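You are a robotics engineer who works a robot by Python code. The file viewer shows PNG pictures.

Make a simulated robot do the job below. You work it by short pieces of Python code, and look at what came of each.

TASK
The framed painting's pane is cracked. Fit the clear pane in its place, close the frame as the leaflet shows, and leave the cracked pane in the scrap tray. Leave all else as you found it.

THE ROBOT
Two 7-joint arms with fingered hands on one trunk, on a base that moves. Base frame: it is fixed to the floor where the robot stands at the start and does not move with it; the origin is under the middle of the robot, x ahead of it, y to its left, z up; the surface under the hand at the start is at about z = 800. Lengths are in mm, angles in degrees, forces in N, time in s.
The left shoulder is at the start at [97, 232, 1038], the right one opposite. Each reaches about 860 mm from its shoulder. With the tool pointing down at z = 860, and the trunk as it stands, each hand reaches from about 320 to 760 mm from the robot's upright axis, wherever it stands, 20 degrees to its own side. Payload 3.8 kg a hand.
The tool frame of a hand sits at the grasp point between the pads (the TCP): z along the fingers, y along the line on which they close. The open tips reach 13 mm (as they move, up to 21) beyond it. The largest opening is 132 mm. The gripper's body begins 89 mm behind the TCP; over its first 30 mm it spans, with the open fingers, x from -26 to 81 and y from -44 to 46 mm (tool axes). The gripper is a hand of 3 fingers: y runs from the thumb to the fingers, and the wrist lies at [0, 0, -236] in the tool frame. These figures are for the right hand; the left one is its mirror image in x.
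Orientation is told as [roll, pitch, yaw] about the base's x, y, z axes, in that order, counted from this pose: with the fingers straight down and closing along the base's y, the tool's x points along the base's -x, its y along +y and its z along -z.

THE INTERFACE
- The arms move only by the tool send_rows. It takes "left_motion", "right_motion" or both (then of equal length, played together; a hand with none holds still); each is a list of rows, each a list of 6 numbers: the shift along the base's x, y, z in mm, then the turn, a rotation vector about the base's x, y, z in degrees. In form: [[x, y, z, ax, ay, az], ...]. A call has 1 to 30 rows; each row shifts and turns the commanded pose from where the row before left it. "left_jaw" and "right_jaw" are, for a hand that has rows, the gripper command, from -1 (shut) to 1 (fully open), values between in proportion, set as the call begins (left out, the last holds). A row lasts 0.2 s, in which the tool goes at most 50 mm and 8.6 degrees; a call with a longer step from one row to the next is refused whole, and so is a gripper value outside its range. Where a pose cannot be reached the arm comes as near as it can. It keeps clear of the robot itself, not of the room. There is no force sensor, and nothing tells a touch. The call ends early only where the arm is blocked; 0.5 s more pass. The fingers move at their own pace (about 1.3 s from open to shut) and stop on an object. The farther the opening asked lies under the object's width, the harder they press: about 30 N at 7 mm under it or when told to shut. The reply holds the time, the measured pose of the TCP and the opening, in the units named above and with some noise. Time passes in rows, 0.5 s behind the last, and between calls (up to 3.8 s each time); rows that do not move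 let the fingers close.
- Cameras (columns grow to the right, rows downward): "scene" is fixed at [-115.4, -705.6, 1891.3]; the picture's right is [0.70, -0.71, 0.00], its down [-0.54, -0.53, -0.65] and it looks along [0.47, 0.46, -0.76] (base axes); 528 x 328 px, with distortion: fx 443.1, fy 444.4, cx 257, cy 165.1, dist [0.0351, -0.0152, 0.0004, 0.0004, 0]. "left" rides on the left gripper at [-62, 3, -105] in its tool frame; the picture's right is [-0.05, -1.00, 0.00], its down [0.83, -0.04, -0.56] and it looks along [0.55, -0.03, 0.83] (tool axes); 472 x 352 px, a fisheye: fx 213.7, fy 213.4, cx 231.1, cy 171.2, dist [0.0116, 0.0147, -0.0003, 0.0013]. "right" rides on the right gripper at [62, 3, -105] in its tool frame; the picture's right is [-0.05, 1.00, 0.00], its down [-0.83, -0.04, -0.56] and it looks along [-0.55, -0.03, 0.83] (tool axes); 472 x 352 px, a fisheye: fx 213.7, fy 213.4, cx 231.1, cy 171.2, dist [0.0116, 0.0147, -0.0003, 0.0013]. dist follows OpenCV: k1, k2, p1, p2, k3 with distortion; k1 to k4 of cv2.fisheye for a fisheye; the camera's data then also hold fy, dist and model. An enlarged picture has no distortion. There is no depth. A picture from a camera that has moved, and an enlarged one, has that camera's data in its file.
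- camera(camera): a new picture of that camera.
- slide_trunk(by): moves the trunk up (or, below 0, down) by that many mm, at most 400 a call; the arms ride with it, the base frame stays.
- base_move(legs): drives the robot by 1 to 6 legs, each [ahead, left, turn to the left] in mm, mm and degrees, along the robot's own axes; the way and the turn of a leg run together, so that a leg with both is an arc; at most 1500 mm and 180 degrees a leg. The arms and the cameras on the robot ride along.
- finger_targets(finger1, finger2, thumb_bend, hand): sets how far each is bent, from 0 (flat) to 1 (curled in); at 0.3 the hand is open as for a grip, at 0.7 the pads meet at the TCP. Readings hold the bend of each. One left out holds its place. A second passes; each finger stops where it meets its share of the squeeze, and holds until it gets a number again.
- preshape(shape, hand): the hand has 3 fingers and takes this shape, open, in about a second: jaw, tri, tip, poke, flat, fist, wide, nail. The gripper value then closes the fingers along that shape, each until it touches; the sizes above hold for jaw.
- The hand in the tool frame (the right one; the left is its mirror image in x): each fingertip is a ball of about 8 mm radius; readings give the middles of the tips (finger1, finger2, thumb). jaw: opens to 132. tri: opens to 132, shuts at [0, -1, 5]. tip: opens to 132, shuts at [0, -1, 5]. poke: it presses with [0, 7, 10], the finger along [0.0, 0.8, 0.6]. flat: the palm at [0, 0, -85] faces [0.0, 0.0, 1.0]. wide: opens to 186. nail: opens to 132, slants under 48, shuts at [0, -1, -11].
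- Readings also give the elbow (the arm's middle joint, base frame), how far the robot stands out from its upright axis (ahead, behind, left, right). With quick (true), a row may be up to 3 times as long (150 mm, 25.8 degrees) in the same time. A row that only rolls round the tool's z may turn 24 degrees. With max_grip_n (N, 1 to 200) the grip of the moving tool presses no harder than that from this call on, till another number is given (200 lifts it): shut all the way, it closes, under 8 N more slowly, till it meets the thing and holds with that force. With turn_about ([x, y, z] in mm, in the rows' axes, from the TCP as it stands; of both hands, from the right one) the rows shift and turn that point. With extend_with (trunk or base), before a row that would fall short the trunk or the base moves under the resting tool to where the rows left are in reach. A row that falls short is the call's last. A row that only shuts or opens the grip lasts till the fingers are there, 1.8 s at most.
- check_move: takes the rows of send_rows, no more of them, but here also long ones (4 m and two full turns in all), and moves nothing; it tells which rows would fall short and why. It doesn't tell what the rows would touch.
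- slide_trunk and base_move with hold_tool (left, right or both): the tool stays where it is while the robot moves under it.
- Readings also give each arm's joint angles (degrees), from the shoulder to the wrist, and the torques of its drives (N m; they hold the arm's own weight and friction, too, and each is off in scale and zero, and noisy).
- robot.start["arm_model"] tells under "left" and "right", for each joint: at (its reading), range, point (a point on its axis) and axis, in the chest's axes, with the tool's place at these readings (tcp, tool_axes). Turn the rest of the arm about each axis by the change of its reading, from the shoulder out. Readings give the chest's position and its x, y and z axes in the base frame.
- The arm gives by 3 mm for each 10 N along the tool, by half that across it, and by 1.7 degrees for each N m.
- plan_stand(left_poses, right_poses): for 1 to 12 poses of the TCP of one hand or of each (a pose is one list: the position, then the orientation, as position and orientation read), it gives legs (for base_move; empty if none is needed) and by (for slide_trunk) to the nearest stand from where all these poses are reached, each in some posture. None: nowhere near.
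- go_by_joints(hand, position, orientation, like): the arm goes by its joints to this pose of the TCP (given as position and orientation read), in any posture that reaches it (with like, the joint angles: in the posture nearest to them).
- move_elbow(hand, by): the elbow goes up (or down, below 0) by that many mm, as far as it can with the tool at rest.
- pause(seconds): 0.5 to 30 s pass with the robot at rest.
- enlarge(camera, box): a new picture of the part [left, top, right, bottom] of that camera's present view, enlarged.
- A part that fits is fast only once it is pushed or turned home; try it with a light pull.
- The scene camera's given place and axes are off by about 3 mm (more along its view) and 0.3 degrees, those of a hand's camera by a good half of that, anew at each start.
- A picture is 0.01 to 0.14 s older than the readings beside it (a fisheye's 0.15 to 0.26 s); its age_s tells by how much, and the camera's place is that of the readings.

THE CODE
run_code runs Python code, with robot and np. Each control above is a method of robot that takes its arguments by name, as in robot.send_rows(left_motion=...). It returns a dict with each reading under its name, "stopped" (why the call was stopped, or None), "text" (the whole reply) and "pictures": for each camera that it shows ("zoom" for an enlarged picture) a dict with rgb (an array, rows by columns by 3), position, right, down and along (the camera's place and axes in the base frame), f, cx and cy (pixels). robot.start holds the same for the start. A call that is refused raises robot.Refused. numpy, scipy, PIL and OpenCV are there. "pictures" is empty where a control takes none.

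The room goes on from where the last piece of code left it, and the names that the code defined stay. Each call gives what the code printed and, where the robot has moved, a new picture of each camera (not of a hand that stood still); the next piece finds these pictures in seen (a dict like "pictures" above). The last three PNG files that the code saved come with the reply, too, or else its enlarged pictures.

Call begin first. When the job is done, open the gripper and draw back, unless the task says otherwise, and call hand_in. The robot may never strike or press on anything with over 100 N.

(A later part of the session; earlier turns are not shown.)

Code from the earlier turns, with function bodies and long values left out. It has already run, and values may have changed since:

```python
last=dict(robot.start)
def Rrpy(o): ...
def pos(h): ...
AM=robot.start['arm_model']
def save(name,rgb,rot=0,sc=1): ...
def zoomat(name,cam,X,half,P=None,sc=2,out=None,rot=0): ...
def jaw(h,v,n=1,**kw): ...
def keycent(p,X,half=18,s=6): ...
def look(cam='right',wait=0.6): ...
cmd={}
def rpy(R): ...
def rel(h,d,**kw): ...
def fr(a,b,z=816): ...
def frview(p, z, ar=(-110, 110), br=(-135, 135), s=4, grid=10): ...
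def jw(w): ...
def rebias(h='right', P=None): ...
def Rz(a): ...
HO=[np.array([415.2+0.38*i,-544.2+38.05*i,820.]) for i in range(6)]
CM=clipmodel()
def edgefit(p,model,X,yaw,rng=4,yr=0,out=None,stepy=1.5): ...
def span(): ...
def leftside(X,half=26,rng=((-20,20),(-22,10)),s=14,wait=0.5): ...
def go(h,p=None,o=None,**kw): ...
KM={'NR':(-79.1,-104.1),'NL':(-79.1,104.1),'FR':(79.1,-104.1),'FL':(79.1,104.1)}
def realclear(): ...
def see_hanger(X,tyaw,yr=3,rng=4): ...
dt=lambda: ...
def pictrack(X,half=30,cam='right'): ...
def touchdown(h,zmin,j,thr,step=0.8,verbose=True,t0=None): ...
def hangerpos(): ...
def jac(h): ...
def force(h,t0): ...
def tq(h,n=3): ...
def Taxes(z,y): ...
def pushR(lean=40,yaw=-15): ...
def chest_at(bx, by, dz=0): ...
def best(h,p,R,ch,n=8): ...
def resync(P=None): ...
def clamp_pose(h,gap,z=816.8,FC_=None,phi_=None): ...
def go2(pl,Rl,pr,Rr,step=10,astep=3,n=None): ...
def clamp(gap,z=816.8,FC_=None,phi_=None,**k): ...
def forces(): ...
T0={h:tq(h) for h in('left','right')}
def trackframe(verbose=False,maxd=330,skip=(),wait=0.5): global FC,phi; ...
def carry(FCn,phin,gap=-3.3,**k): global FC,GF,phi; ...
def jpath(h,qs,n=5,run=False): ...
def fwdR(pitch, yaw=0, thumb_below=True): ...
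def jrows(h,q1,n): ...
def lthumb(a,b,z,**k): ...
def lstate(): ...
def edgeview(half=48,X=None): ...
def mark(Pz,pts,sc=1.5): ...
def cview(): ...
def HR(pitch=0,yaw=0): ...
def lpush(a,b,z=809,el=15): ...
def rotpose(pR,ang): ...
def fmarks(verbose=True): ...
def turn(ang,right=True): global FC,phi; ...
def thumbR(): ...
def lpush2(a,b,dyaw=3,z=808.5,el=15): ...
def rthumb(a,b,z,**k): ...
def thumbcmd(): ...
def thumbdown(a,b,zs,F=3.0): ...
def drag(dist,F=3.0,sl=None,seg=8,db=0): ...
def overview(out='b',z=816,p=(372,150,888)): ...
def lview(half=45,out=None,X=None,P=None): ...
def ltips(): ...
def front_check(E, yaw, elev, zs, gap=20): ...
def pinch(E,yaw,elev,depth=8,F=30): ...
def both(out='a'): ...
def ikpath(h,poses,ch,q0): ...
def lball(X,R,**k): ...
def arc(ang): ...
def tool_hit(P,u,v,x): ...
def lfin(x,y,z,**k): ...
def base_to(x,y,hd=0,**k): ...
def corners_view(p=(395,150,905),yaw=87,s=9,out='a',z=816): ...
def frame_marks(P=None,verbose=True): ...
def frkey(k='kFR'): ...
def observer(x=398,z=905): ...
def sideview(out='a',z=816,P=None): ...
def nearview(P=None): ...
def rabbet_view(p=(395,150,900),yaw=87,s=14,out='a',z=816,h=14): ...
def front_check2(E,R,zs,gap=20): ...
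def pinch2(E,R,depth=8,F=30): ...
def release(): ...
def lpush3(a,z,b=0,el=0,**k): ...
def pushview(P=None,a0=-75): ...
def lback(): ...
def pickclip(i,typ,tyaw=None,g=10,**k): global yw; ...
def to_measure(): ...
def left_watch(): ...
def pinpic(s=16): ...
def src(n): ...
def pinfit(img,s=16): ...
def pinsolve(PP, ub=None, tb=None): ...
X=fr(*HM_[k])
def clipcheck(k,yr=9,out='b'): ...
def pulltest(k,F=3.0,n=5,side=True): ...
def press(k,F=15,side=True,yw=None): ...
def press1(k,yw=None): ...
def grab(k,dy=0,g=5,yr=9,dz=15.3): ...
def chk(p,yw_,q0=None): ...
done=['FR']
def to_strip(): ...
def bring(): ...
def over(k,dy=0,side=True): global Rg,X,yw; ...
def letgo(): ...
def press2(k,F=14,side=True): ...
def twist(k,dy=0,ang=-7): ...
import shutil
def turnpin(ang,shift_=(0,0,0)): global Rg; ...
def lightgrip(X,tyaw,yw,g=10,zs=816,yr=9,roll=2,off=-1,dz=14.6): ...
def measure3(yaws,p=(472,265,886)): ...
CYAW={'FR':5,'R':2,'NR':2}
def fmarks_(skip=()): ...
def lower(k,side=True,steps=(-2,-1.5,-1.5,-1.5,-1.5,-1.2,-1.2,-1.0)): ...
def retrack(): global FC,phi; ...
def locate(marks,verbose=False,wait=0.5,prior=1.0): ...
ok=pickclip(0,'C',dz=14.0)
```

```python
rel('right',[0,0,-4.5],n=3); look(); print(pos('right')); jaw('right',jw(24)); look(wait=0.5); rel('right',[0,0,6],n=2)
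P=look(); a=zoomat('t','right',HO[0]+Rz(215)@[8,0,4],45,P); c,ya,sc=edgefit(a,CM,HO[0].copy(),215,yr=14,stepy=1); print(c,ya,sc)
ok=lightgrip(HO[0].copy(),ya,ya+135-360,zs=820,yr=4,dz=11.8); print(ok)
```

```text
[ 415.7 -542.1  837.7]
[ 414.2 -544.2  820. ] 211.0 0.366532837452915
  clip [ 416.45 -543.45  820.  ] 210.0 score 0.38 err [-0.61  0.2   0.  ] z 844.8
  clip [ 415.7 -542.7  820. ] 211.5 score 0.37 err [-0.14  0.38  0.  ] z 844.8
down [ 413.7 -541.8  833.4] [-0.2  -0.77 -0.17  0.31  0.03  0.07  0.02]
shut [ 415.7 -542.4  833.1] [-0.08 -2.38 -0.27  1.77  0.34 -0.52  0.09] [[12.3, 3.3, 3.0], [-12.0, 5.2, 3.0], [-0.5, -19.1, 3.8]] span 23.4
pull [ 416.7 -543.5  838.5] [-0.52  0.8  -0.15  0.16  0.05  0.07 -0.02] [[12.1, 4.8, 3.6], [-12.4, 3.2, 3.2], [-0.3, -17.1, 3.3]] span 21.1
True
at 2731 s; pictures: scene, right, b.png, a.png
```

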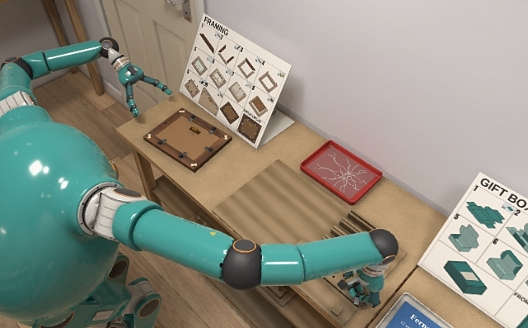

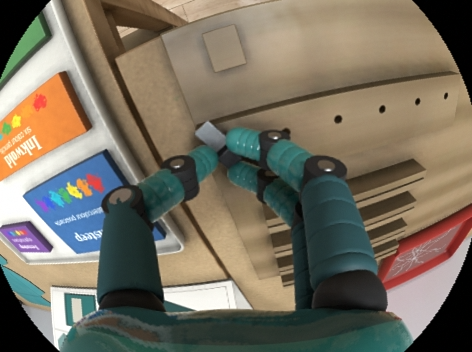

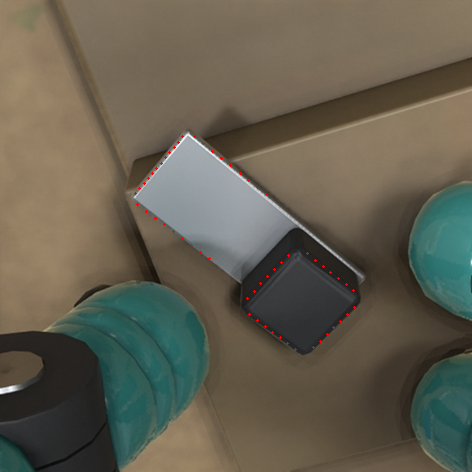

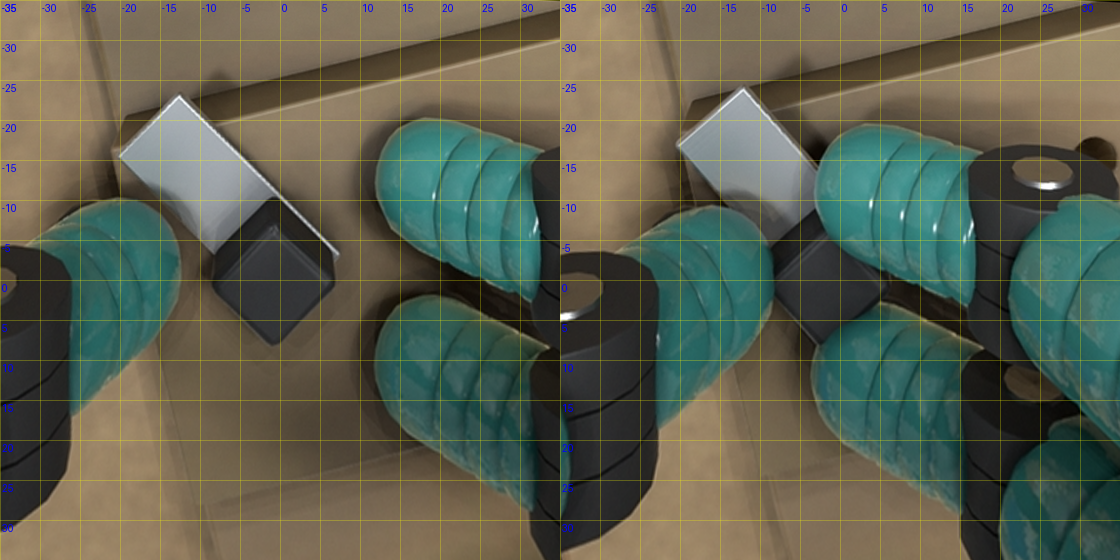

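```python
FC=np.array([476.0,205.8]); phi=6.3
bring(); go('right',[470,130,888],step=30); tip,pd=measure3((-45,135,45)); shutil.copy('a.png','c.png'); print(realclear())
over('L',dy=4)
O,Tm,n,e=locate(fmarks_(skip=('L',)),verbose=True); print(O+Tm@tip-X,n,e)
```

```text
right jaw w 8.2 bend [0.72, 0.72, 0.64] [[12.1, 4.0, 3.2], [-12.4, 3.2, 3.2], [0.1, -17.1, 3.7]]
-45 [470.94 265.84 885.84] 8 0.52 span 20.4
135 [471.85 264.74 886.58] 4 0.31 span 20.4
45 [472.87 264.9  887.49] 6 0.55 span 20.4
-45 score 0.70 u 1.31 z 21.75 tilt -0.5
135 score 0.71 u -0.81 z 21.62 tilt 1.0
45 score 0.69 u 0.00 z 21.75 tilt 4.0
bias 0.31215970412190647 0.4019548127241488
tip [ 0.53 -1.71 21.71] dir deg [2.19 1.14]
(91, 14, 11)
  err [-0.77 -0.04 -0.61] n 2 res 0.17
  err [-0.9   0.12 -0.44] n 2 res 0.03
  err [ 0.27 -0.55 -0.16] n 2 res 0.08
  err [ 0.02 -0.15 -0.35] n 2 res 0.04
span 20.35 (33, 14, 12)
tongue yaw err -1.0 [ 0.5  0.  11. ] 0.36272654623585165
key [385.95 300.59 816.  ] [-0.28 -0.02  0.  ] 147.36 True
key [543.2  317.95 816.  ] [-5. 16.  0.] 0.03 False
edge [550.51 262.62 816.  ] [-0.5  0.   0. ] 0.45 True
[0.08 0.1  3.45] 2 0.024187786861727584
at 2759 s; pictures: scene, right, c.png, a.png, b.png
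```

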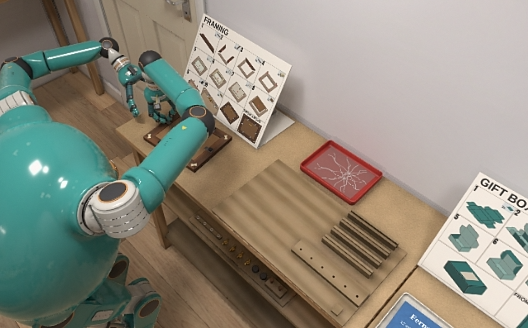

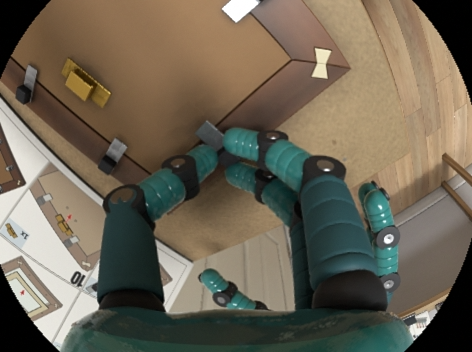

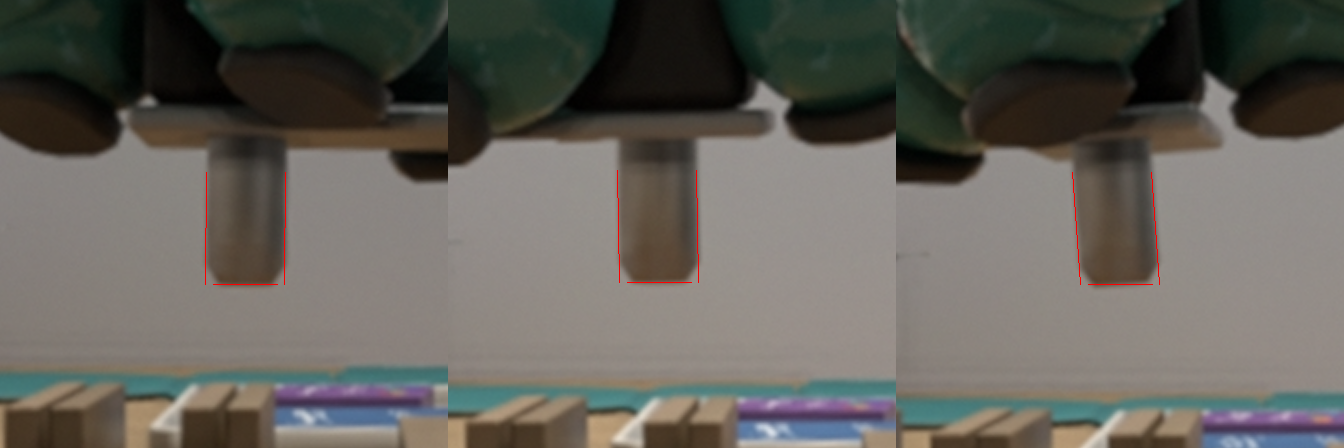

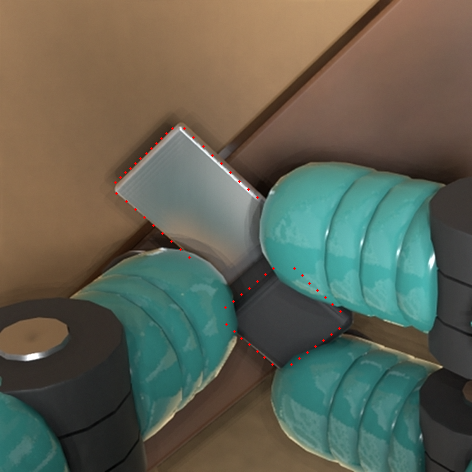

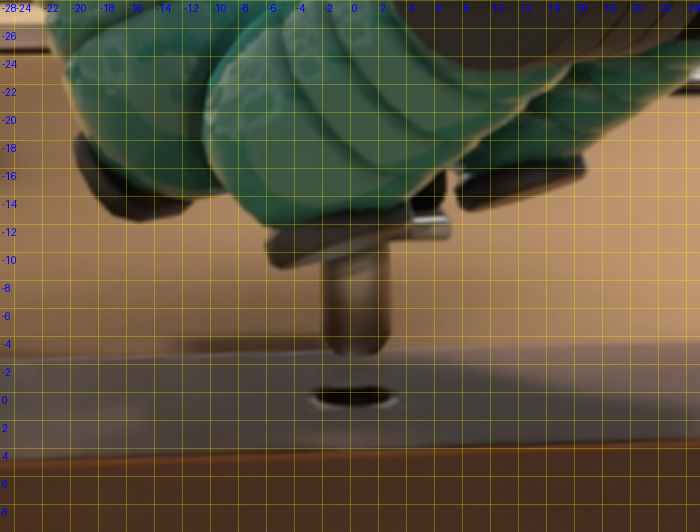

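```python
depth=lower('L',steps=(-2,-1.5,-1.5,-1.5,-1.5,-1.2,-1.0)); print(span())
```

```text
d -1.0 [462.8 311.5 838.1] [-0.  -0.1  0.4] [ 0. -0.]
 d 0.5 [463.3 311.3 837.6] [-0.1 -0.2 -0.6] [ 2.  -5.7]
 d 2.0 [463.  312.  836.2] [-0.1 -0.5 -0.2] [ 3.5 -4.8]
 d 3.5 [463.2 312.2 834.5] [-0.2  0.  -0.2] [ 3.3 -6.1]
 d 5.0 [463.  311.3 834.2] [-0.2 -0.1 -0.1] [ 0.6 -3.7]
 d 6.2 [462.8 311.5 831.8] [-0.2 -0.1 -0.1] [ 0.5 -3.9]
 d 7.2 [463.6 312.6 831. ] [ 0.  -0.1 -0.1] [ 0.8 -2.1]
tip rel hole [-0.08  0.43 -6.84] 2
20.4
at 2769 s; pictures: scene, right, a.png
```

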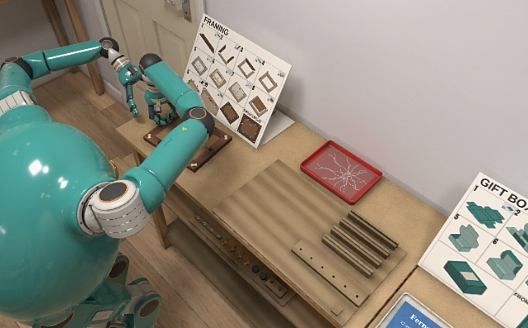

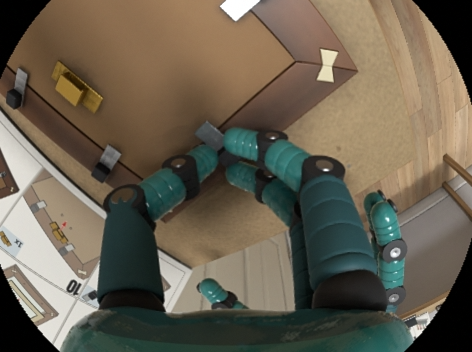

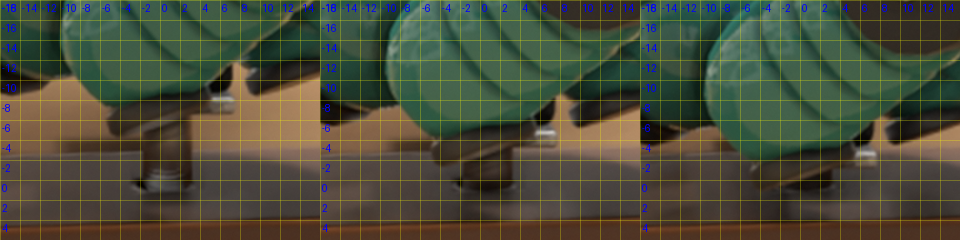

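```python
letgo(); e=clipcheck('L',yr=14)
go('left',[475,425,860],[0,56,93.5],step=15); print(last['left_joint angles'],realclear())
save('a',leftside(X,half=24,rng=((-22,22),(-18,10)),s=18,wait=0.5))
```

```text
L clip at [0.5 0.5 0. ] yaw err 4.0 score 0.37
[37.2, 76.1, -5.3, 95.6, 128.1, -75.5, -163.8] (59, 14, 12)
at 2775 s; pictures: scene, right, left, b.png, a.png
```

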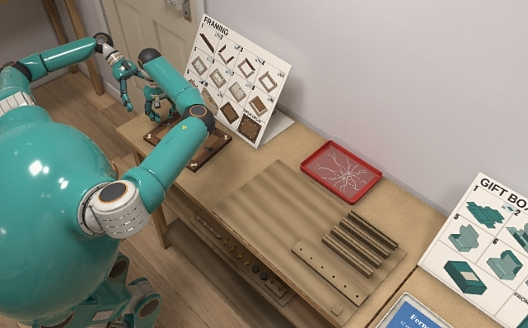

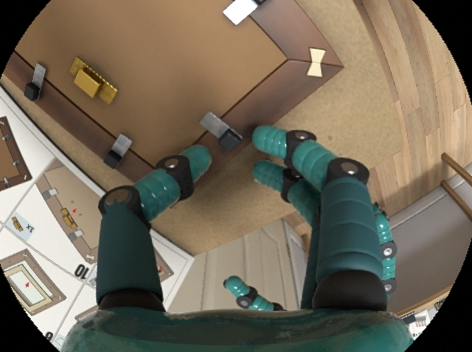

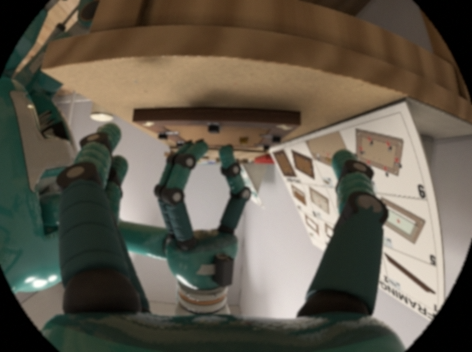

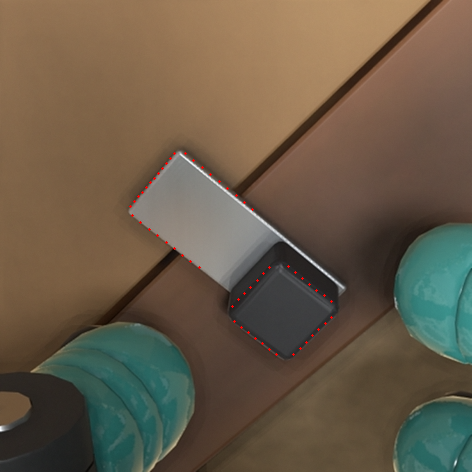

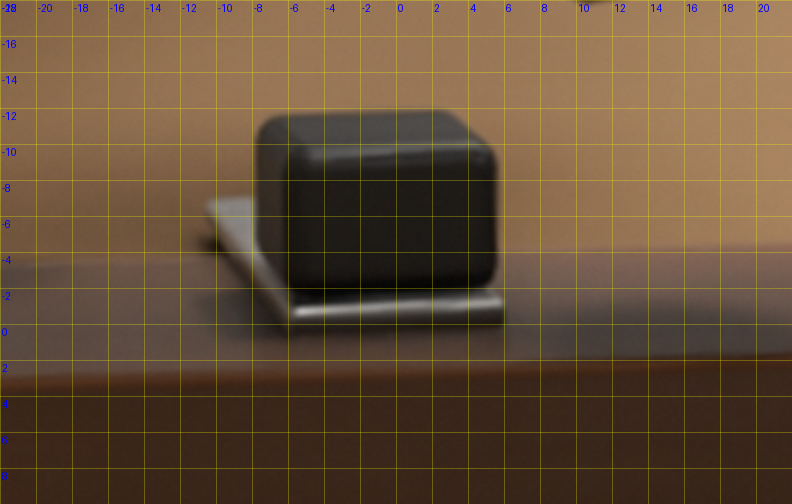

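```python
rebias(); e=twist('L',dy=4,ang=-5)
rebias(); press1('L'); print(pos('right'),realclear())
save('c',leftside(X,half=26,rng=((-26,26),(-30,6)),s=14,wait=0.5))
```

```text
clip [464.46 309.61 816.  ] -79.7 score 0.37 err [ 1.   -0.09  0.  ] z 841.4
  clip [465.21 310.61 816.  ] -79.7 score 0.36 err [-0.43  0.02  0.  ] z 840.2
shut [465.8 312.9 831.3] span 22.0
21.950000000000003
L clip at [0.75 1.25 0.  ] yaw err -3.0 score 0.35
clip [0.5 0.  0. ] yaw err -3.0 0.36273807473789
[445.3 327.  848.3] (37, 14, 12)
at 2794 s; pictures: scene, right, a.png, b.png, c.png
```

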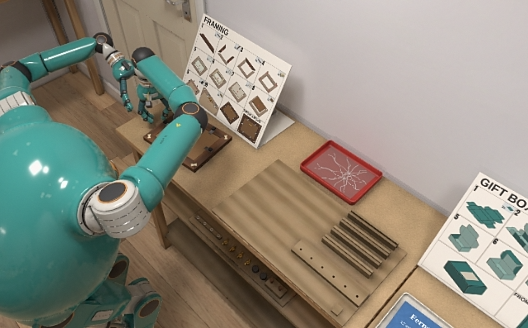

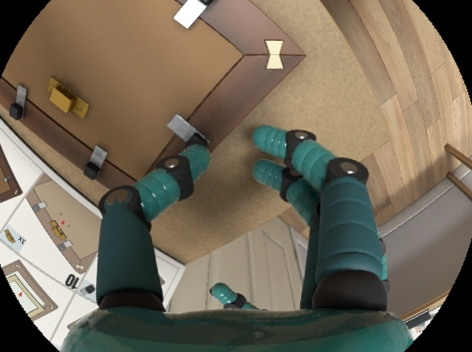

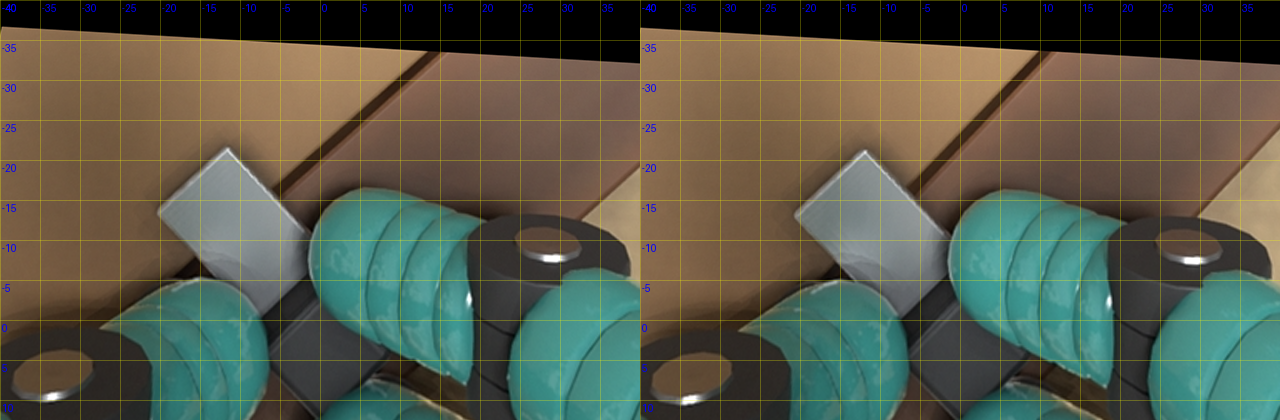

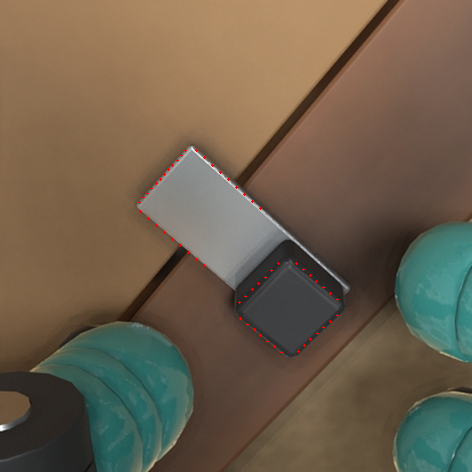

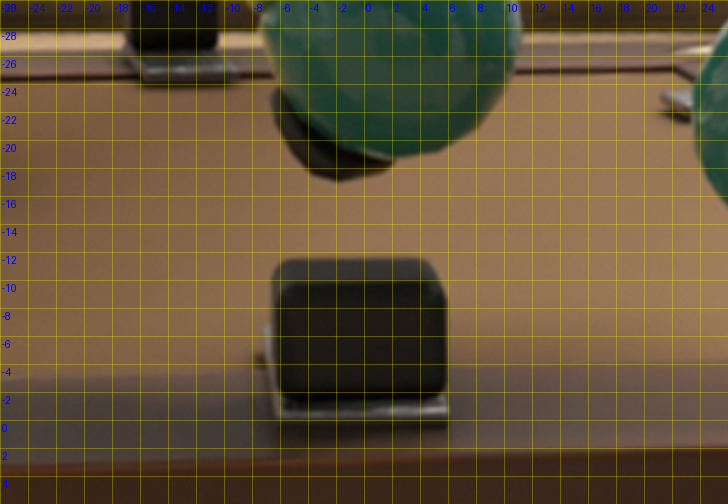

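```python
press2('L'); rebias(); e=twist('L',dy=-3,ang=7)
```

```text
839.8 [446.4 325.3 841.3] [-0.7  0.3 -2.1]
  838.2 [446.7 325.1 841.3] [-0.4  1.1 -5.2]
  836.6 [445.2 327.5 839.9] [-0.1  2.  -7. ]
  835.0 [446.8 326.4 839.6] [-0.2  2.4 -9.9]
  833.4 [446.5 326.7 839.9] [ -0.4   3.1 -13. ]
  831.8 [446.2 327.  840. ] [ -0.1   2.9 -13.3]
  830.2 [446.2 327.1 839.8] [ -0.3   3.7 -16.1]
  clip [464.21 311.61 816.  ] -86.7 score 0.37 err [ 0.87 -0.05  0.  ] z 841.2
  clip [465.21 310.86 816.  ] -86.7 score 0.35 err [0.39 0.22 0.  ] z 843.5
shut [464.7 311.4 832.7] span 20.2
21.15
L clip at [-0.5   2.75  0.  ] yaw err -3.0 score 0.36
at 2821 s; pictures: scene, right, c.png, a.png, b.png
```

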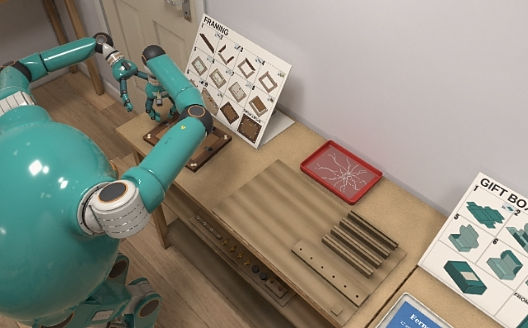

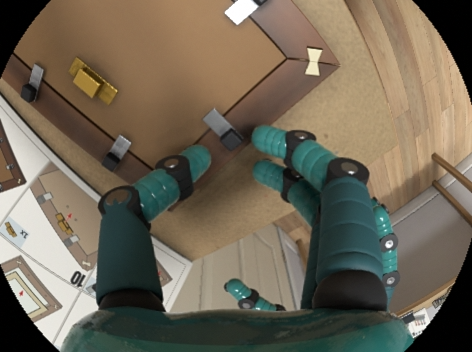

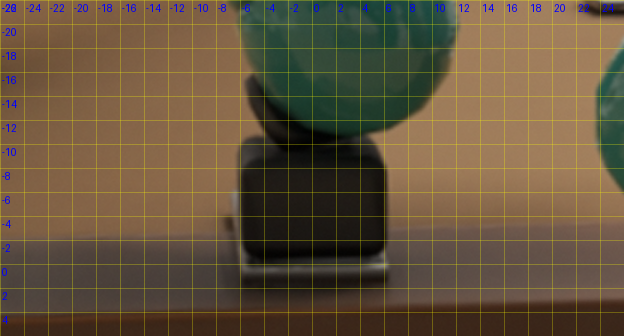

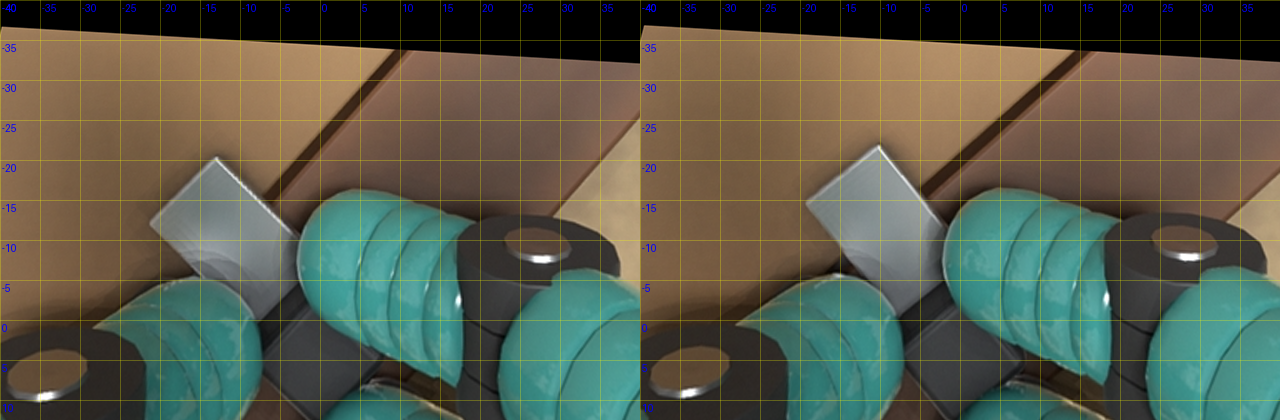

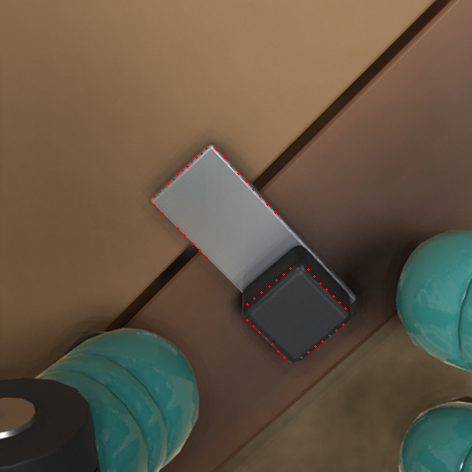

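```python
done.append('L'); CYAW['L']=-3
rel('right',[0,0,40],step=12); go('right',[470,215,900],Rz(87),step=15); jaw('right',1,max_grip_n=200); look()
go('right',[476,225,930],Rz(96),step=15); 
trackframe(True,skip=tuple(('hole',k) for k in done))
P=look(); T={}
for k,(a,b) in {'FL':(76,101),'FR':(76,-101),'NL':(-76,101),'NR':(-76,-101)}.items():
    A=zoomat('t','right',fr(a,b),36,P=P); T[k]=frview(A,816,ar=(a-24,a+24),br=(b-24,b+24),s=9,grid=5)
save('a',np.vstack([np.hstack([T['FL'],T['FR']]),np.hstack([T['NL'],T['NR']])]))
save('b',frview(P,816,s=4,grid=0)); frame_marks(P)
```

```text
key NL [0.3  0.59 0.  ] 148.1 True
key FL [0.89 1.3  0.  ] 148.1 True
frame [476.96 206.86] 6.56 n 2 res [0.3 0.3]
{'NR': [-76.5, -51.4], 'NL': [-76.4, 45.3], 'kNL': [-79.3, 104.1], 'kFL': [79.5, 104.0]}
at 2828 s; pictures: scene, right, a.png, b.png
```

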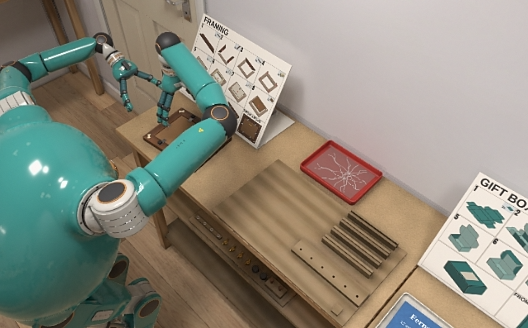

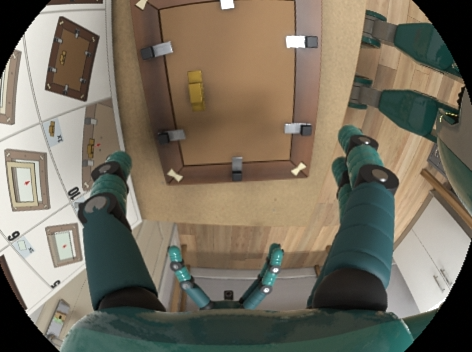

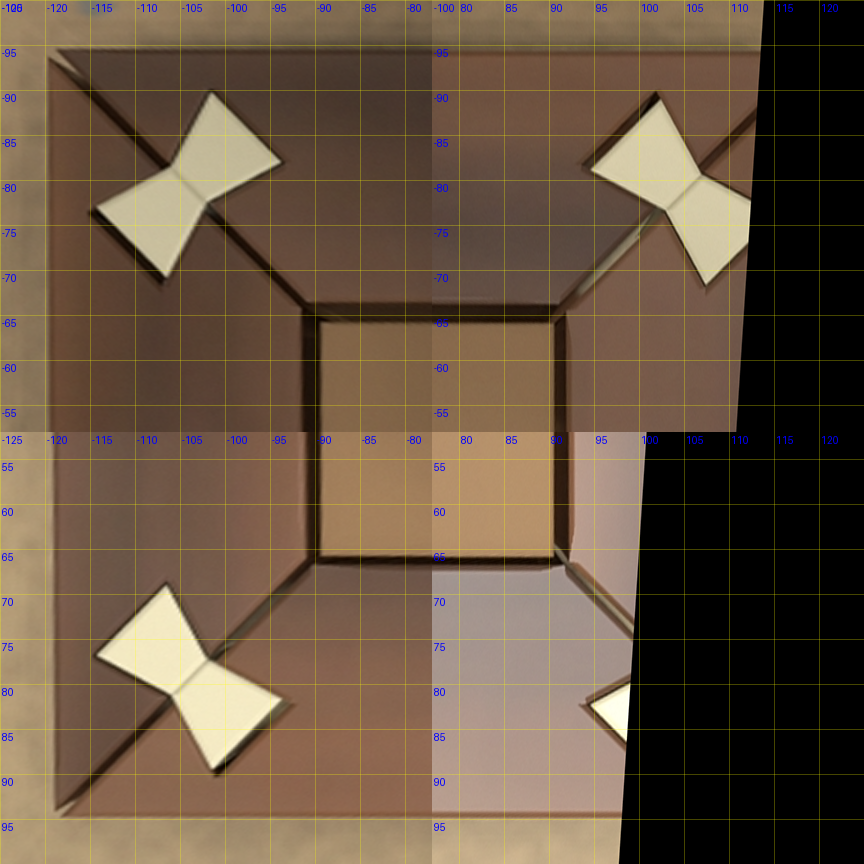

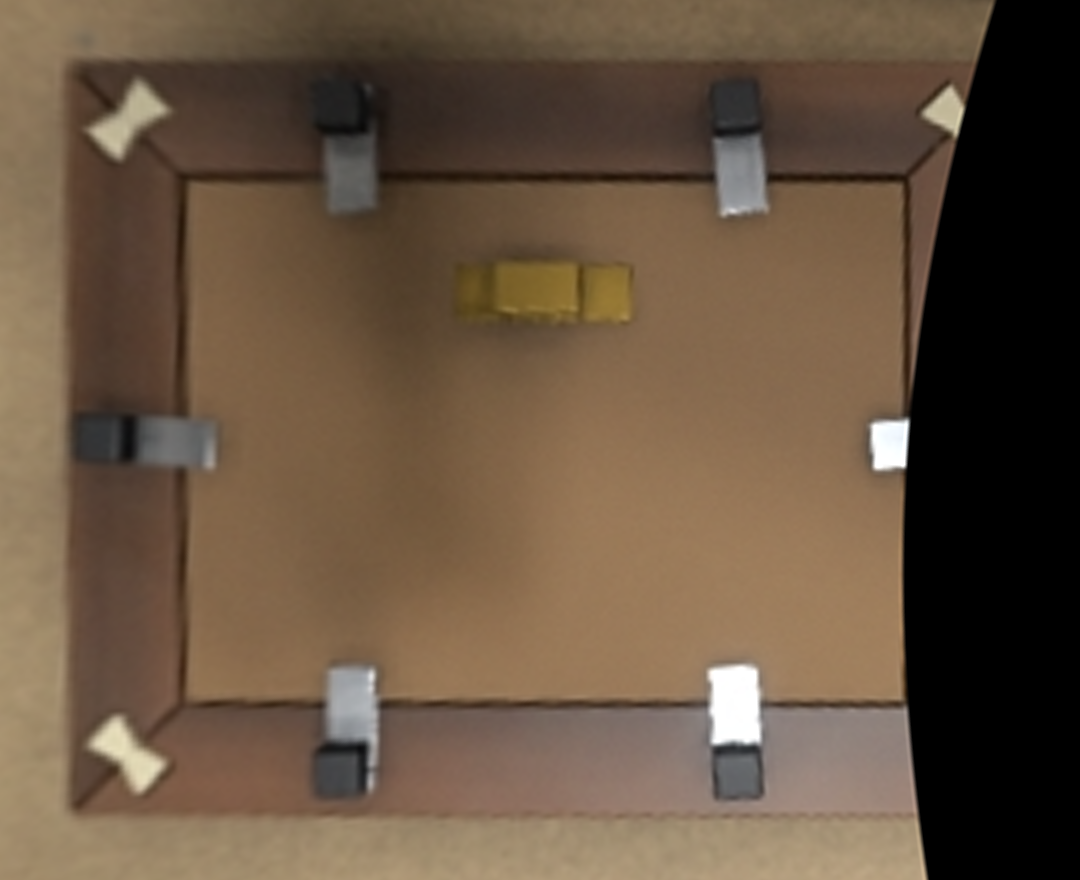

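```python
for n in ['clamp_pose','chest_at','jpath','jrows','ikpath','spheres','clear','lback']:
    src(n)
for h in('left','right'):
    r=clamp_pose(h,7,817.3); print(h,r[0],rpy(r[1]),r[2:] )
print(last['robot x, y, heading'],last['chest position'],last['left_joint angles'],last['right_joint angles'])
import glob,os
print(sorted([(os.path.getmtime(f),f) for f in glob.glob('*')])[:5], len(glob.glob('*')))
```

```text
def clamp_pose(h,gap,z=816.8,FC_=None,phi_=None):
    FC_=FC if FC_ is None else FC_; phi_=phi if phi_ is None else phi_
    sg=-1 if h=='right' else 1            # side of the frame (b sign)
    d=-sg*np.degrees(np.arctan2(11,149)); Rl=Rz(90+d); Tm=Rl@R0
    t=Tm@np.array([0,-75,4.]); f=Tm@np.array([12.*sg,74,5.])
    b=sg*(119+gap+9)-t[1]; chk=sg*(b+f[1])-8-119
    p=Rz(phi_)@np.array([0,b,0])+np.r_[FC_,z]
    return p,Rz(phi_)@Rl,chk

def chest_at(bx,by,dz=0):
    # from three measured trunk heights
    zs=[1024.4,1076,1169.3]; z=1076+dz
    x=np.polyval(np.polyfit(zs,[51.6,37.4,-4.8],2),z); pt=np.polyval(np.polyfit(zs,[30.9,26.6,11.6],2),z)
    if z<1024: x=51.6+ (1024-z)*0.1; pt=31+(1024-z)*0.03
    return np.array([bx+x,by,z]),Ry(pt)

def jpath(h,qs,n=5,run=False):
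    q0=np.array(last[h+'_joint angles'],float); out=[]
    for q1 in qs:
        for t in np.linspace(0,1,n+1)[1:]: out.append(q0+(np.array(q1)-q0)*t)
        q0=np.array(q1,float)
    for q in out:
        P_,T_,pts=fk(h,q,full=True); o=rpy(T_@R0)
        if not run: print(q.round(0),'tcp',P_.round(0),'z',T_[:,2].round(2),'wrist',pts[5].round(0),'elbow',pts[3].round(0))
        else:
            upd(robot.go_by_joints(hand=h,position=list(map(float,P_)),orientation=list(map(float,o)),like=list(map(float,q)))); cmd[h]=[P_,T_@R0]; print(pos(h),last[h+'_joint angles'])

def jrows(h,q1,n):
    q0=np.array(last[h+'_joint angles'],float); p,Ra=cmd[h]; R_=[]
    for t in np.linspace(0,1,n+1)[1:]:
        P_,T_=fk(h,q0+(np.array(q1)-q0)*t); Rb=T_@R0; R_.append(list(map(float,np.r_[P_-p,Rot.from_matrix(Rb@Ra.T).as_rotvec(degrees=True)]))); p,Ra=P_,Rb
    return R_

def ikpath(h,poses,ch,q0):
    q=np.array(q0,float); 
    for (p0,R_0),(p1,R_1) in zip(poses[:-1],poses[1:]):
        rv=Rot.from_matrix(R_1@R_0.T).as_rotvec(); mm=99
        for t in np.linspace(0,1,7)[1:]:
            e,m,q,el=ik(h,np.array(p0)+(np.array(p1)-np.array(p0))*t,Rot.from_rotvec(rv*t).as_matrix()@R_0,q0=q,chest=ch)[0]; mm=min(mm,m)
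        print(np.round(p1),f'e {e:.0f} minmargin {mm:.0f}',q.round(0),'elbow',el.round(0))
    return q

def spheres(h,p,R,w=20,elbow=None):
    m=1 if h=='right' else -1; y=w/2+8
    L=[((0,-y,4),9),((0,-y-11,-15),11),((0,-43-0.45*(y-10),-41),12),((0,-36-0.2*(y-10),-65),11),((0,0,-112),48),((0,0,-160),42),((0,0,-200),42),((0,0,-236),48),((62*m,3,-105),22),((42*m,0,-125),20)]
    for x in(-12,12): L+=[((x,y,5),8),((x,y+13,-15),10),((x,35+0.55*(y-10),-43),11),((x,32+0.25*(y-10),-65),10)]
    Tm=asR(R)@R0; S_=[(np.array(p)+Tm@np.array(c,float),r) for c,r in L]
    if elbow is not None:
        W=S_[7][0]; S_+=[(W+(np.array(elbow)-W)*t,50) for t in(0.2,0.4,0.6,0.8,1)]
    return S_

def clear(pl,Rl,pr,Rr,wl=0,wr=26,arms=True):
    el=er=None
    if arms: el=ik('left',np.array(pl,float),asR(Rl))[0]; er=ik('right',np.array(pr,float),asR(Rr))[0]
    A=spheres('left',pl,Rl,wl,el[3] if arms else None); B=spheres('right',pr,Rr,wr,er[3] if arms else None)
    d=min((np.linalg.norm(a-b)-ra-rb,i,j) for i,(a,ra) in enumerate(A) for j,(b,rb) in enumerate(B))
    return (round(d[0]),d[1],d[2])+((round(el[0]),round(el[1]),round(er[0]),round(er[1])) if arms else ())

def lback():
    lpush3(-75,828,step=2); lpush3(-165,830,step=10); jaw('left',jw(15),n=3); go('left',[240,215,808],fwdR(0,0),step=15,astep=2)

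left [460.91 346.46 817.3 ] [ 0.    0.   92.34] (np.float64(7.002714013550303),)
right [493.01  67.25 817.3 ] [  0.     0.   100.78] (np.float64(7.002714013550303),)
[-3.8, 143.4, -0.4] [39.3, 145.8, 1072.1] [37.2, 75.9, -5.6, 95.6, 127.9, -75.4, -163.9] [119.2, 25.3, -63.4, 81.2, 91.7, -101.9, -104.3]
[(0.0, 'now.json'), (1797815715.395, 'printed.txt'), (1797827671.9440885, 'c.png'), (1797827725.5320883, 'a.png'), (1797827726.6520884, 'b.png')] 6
at 2828 s; pictures: none, as the robot has not moved
```

```python
for bx,by in ((-3.8,143.4),(-67,181)):
    ch=chest_at(bx,by); d=np.array([bx+3.8,by-143.4,0]); print('base',bx,by)
    pl,Rl,_=clamp_pose('left',7,817.3); pr,Rr,_=clamp_pose('right',7,817.3)
    ikpath('left',[(cmd['left'][0]+d,cmd['left'][1]),(np.array([450,420,890.]),Rrpy([0,30,93])),(pl+[0,20,50],Rl),(pl,Rl)],ch,last['left_joint angles'])
    ikpath('right',[(cmd['right'][0]+d,cmd['right'][1]),(pr+[0,0,60],Rr),(pr,Rr)],ch,last['right_joint angles'])
print(AM['left']['range'])
```

```text
base -3.8 143.4
[450. 420. 890.] e 0 minmargin 18 [  51.   84.  -12.  110.  111.  -82. -141.] elbow [ 189.  683. 1037.]
[461. 366. 867.] e 0 minmargin 28 [ 115.   78.  -86.  116.   99.  -80. -116.] elbow [ 295.  611. 1150.]
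[461. 346. 817.] e 0 minmargin 28 [ 110.   73.  -86.  115.   93.  -76. -112.] elbow [ 315.  598. 1123.]
[493.  67. 877.] e 0 minmargin 27 [ 122.   53.  -87.  100.  101.  -81. -119.] elbow [ 375. -205. 1154.]
[493.  67. 817.] e 0 minmargin 35 [ 116.   51.  -88.  100.   95.  -77. -117.] elbow [ 382. -203. 1118.]
base -67 181
[450. 420. 890.] e 0 minmargin 18 [  73.   78.  -34.   99.  109.  -81. -140.] elbow [ 191.  688. 1043.]
[461. 366. 867.] e 0 minmargin 34 [ 118.   67.  -87.   99.  100.  -81. -120.] elbow [ 277.  599. 1145.]
[461. 346. 817.] e 0 minmargin 35 [ 112.   62.  -87.   98.   95.  -77. -117.] elbow [ 291.  585. 1116.]
[493.  67. 877.] e 0 minmargin 27 [ 120.   53.  -87.   87.  102.  -83. -132.] elbow [ 313. -170. 1144.]
[493.  67. 817.] e 0 minmargin 33 [ 114.   51.  -87.   87.   96.  -79. -131.] elbow [ 318. -169. 1108.]
[[-66.0, 170.0], [-23.0, 147.0], [-147.0, 147.0], [2.0, 144.0], [-164.0, 164.0], [-115.0, 115.0], [-172.0, 172.0]]
at 2828 s; pictures: none, as the robot has not moved
```

```python
pl,Rl,_=clamp_pose('left',7,817.3); pr,Rr,_=clamp_pose('right',7,817.3)
go('right',pr+[0,0,75],Rr,step=15)
go('left',[450,420,890],[0,30,93],step=12,astep=3); go('left',pl+[0,20,55],Rl,step=12,astep=3); print(last['left_joint angles'],last['left_width'],last['right_width'])
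clamp(7,845); resync(); rebias('left'); clamp(7,845)
trackframe(True,skip=tuple(('hole',k) for k in done)); print(realclear(), last['left_fingertips'],last['right_fingertips'])
both()
```

```text
[84.6, 69.6, -41.3, 116.3, 89.4, -104.3, -112.9] 130.7 131.0
Traceback (most recent call last):
  File "code294", line 5, in <module>
    clamp(7,845); resync(); rebias('left'); clamp(7,845)
                            ~~~~~~^^^^^^^^
  File "code26", line 4, in rebias
    P=P or look(h); Tm=camR(P)@RCT[h].T; O=np.array(P['position'])-Tm@PCT[h]
                               ~~~^^^
KeyError: 'left'
at 2839 s; pictures: scene, right, left
```

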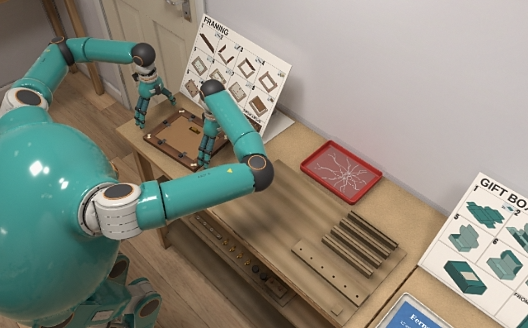

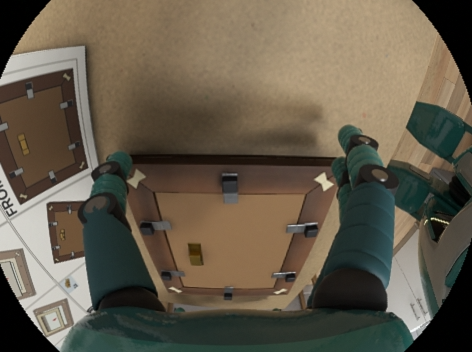

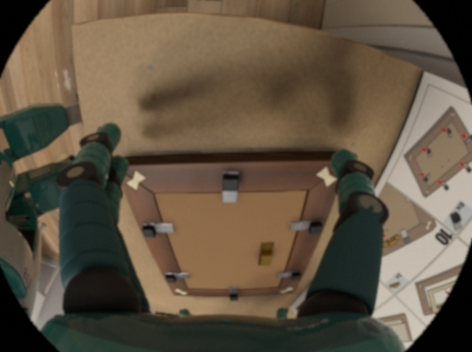

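```python
clamp(7,845)
for j in range(2): trackframe(True,skip=tuple(('hole',k) for k in done))
m0=frame_marks()
Pl=look('left'); 
for k in('NL','FL'):
    Xk=fr(*KM[k]); a=zoomat('t2','left',Xk,34,Pl); c,d=keycent(a,Xk,half=17); print('left cam',k,None if c is None else Rz(-phi)@(c-Xk),d)
print(pos('left')-cmd['left'][0],pos('right')-cmd['right'][0])
```

```text
key NR [-0.92 -1.22  0.  ] 147.0 True
key FR [-1.76 -1.3   0.  ] 146.4 True
frame [475.82 205.46] 6.53 n 2 res [0.4 0.4]
key NR [0.45 0.04 0.  ] 146.8 True
key FR [-0.41 -0.01  0.  ] 146.1 True
frame [475.88 205.48] 6.51 n 2 res [0.4 0.4]
{'R': [-3.0, -107.6], 'kNR': [-78.7, -104.1], 'kNL': [-78.2, 103.1], 'kFR': [78.7, -104.1], 'kFL': [79.4, 103.4]}
sides 0.06 bars -0.16 shear -0.22 size 157.5 207.4
left cam NL [-0.04  1.11  0.  ] 144.83333333333334
left cam FL [-0.22  2.05  0.  ] 146.13888888888889
[-1.11 -2.16  0.2 ] [-0.11  0.05  0.4 ]
at 2842 s; pictures: scene, 6148_zoom.png, 6151_zoom.png, 6152_zoom.png
```

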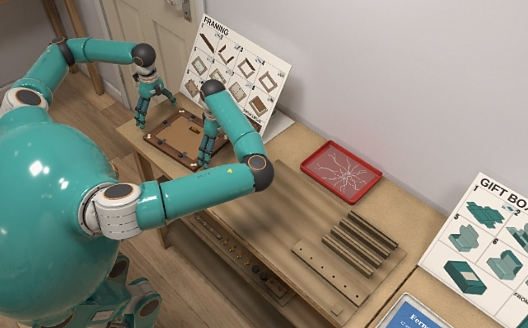

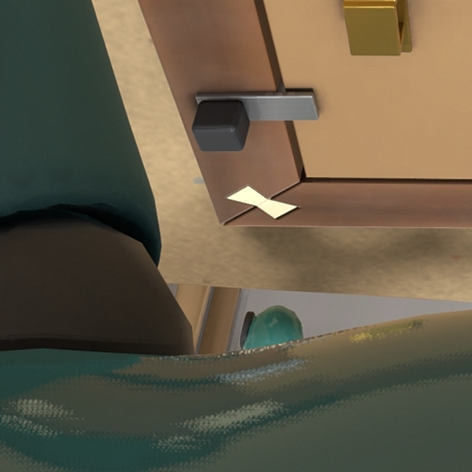

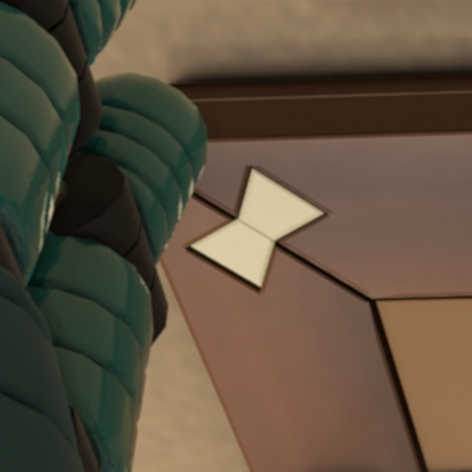

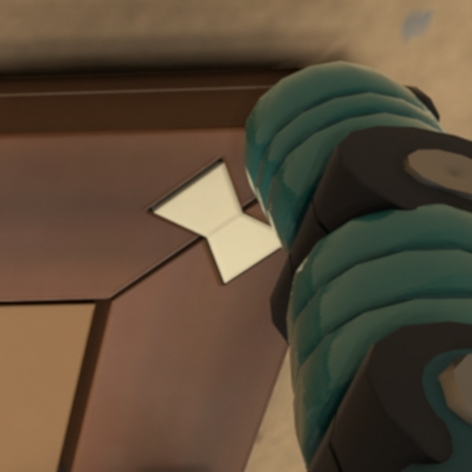

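```python
FC=np.array([476.0,206.2]); phi=6.5
for h in('left','right'):
    ps=[np.array(look(h,0.5)['position'])*0+pos(h) for _ in range(3)]; print(h,np.mean(ps,0)-cmd[h][0]); cmd[h][0]=np.mean(ps,0)
clamp(8,845); clamp(8,826,step=6); clamp(8,817.6,step=3); 
T0['left']=tq('left',3); T0['right']=np.array(tq('right',3)); T0['left']=tq('left',3)
print(pos('left'),pos('right'))
for g in (4,2,0.5,-1,-2.2,-3.3):
    clamp(g,817.5,step=1.5); fl,fr_=forces(); print(g,(Rz(-phi)@fl).round(1),(Rz(-phi)@fr_).round(1))
    if max(abs(fl[1]),abs(fr_[1]))>7: break
GF=[FC.copy(),phi]; both()
```

```text
left [-1.11 -2.16  0.2 ]
right [-0.11  0.05  0.4 ]
[460.8 346.7 818. ] [492.8  65.6 816.3]
4 [-0.2  0.2 -0.2] [0. 0. 0.]
2 [-0.2  0.1  0.1] [0.  0.  0.1]
0.5 [ 0.1 -0.6  0.8] [0.1 0.1 0. ]
-1 [ 0.5 -1.   1. ] [0.  0.  0.1]
-2.2 [-0.5 -2.5  1.3] [0.1 0.3 0. ]
-3.3 [-0.3 -3.7  1.8] [ 0.4  2.5 -0.6]
at 2863 s; pictures: scene, right, left, a.png
```

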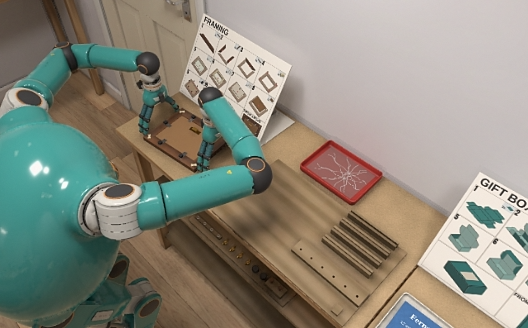

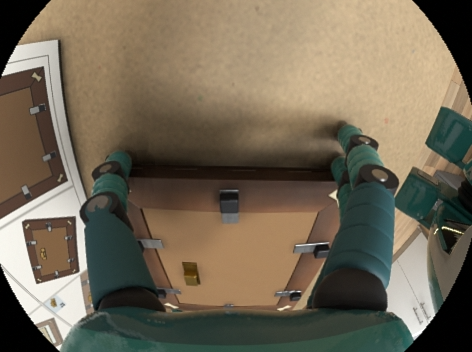

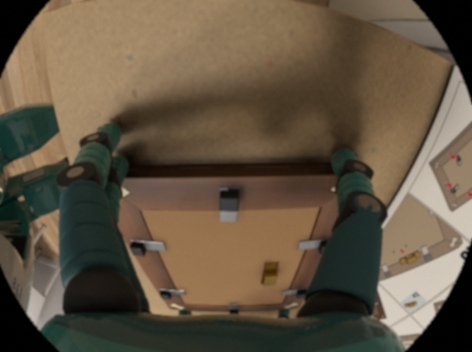

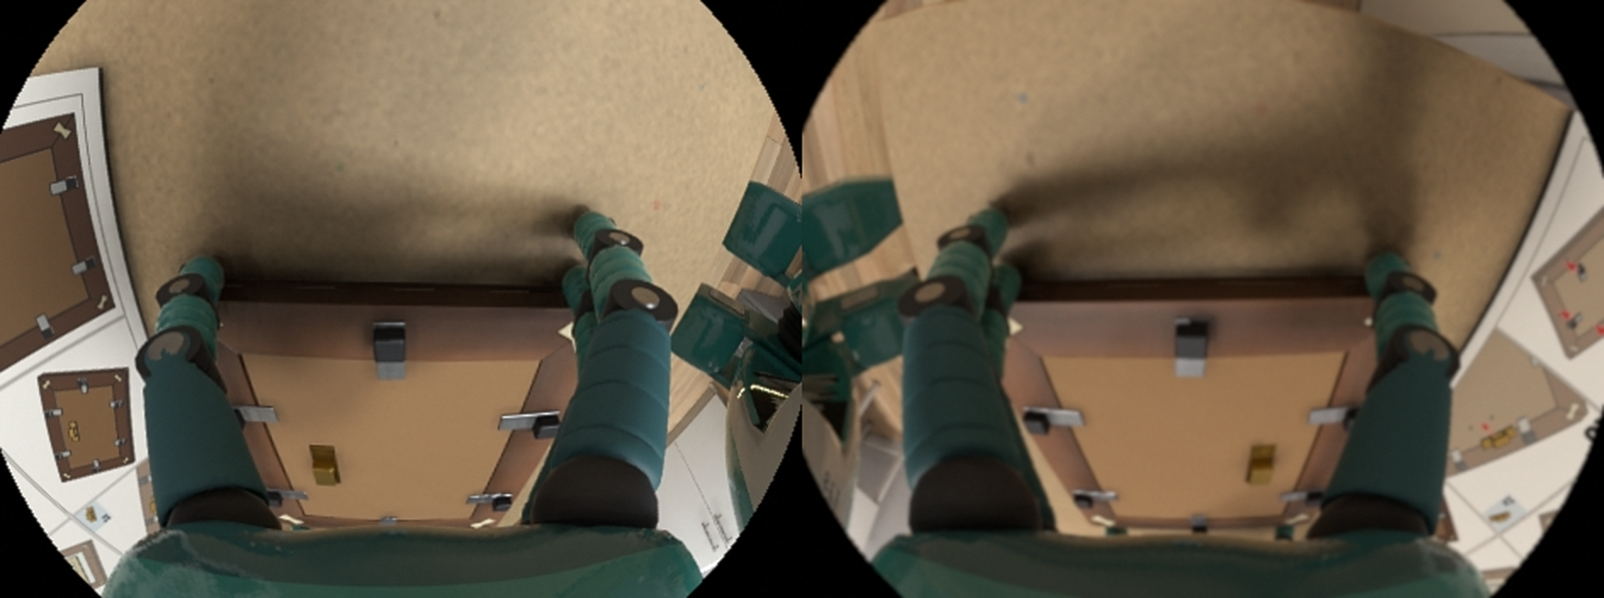

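```python
for g in (-4.2,-5.0):
    clamp(g,817.5,step=1.5); fl,fr_=forces(); print(g,(Rz(-phi)@fl).round(1),(Rz(-phi)@fr_).round(1))
    if min(abs(fl[1]),abs(fr_[1]))>5: break
carry([476.1,206.6],5.3,gap=g); fl,fr_=forces(); print((Rz(-phi)@fl).round(1),(Rz(-phi)@fr_).round(1))
clamp(0,817.5,step=1.5); clamp(8,817.8,step=3); clamp(10,850,step=8); clamp(25,890,step=15)
go('left',[450,430,900],[0,20,93],step=15,astep=3)
go('right',[478,165,925],Rz(95.3),step=15)
trackframe(True,skip=tuple(('hole',k) for k in done))
def final_corners(out='a'):
    P=look(); T={}
    for k,(a,b) in {'FL':(76,101),'FR':(76,-101),'NL':(-76,101),'NR':(-76,-101)}.items():
        A=zoomat('t','right',fr(a,b),36,P=P); T[k]=frview(A,816,ar=(a-24,a+24),br=(b-24,b+24),s=9,grid=5)
    save(out,np.vstack([np.hstack([T['FL'],T['FR']]),np.hstack([T['NL'],T['NR']])])); return P
P=final_corners(); save('b',frview(P,816,s=4,grid=0)); frame_marks(P)
```

```text
-4.2 [ 0.3 -6.   1.3] [ 1.1  5.  -1. ]
[-0.2 -5.6  0.7] [ 0.5  6.8 -1.9]
key NR [-0.04 -0.39  0.  ] 145.3 True
key NL [ 0.07 -1.34  0.  ] 146.3 True
key FR [-0.56 -0.53  0.  ] 146.4 True
key FL [-0.4  -1.43  0.  ] 147.9 True
frame [475.95 205.8 ] 5.26 n 4 res [0.4 0.7 0.4 0.6]
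{'NR': [-75.6, -50.0], 'NL': [-84.5, 46.8], 'kNR': [-78.7, -103.6], 'kNL': [-78.6, 103.7], 'kFR': [78.9, -103.7], 'kFL': [79.1, 103.5]}
sides -0.05 bars -0.03 shear 0.02 size 157.6 207.2
at 2876 s; pictures: scene, right, left, a.png, b.png
```

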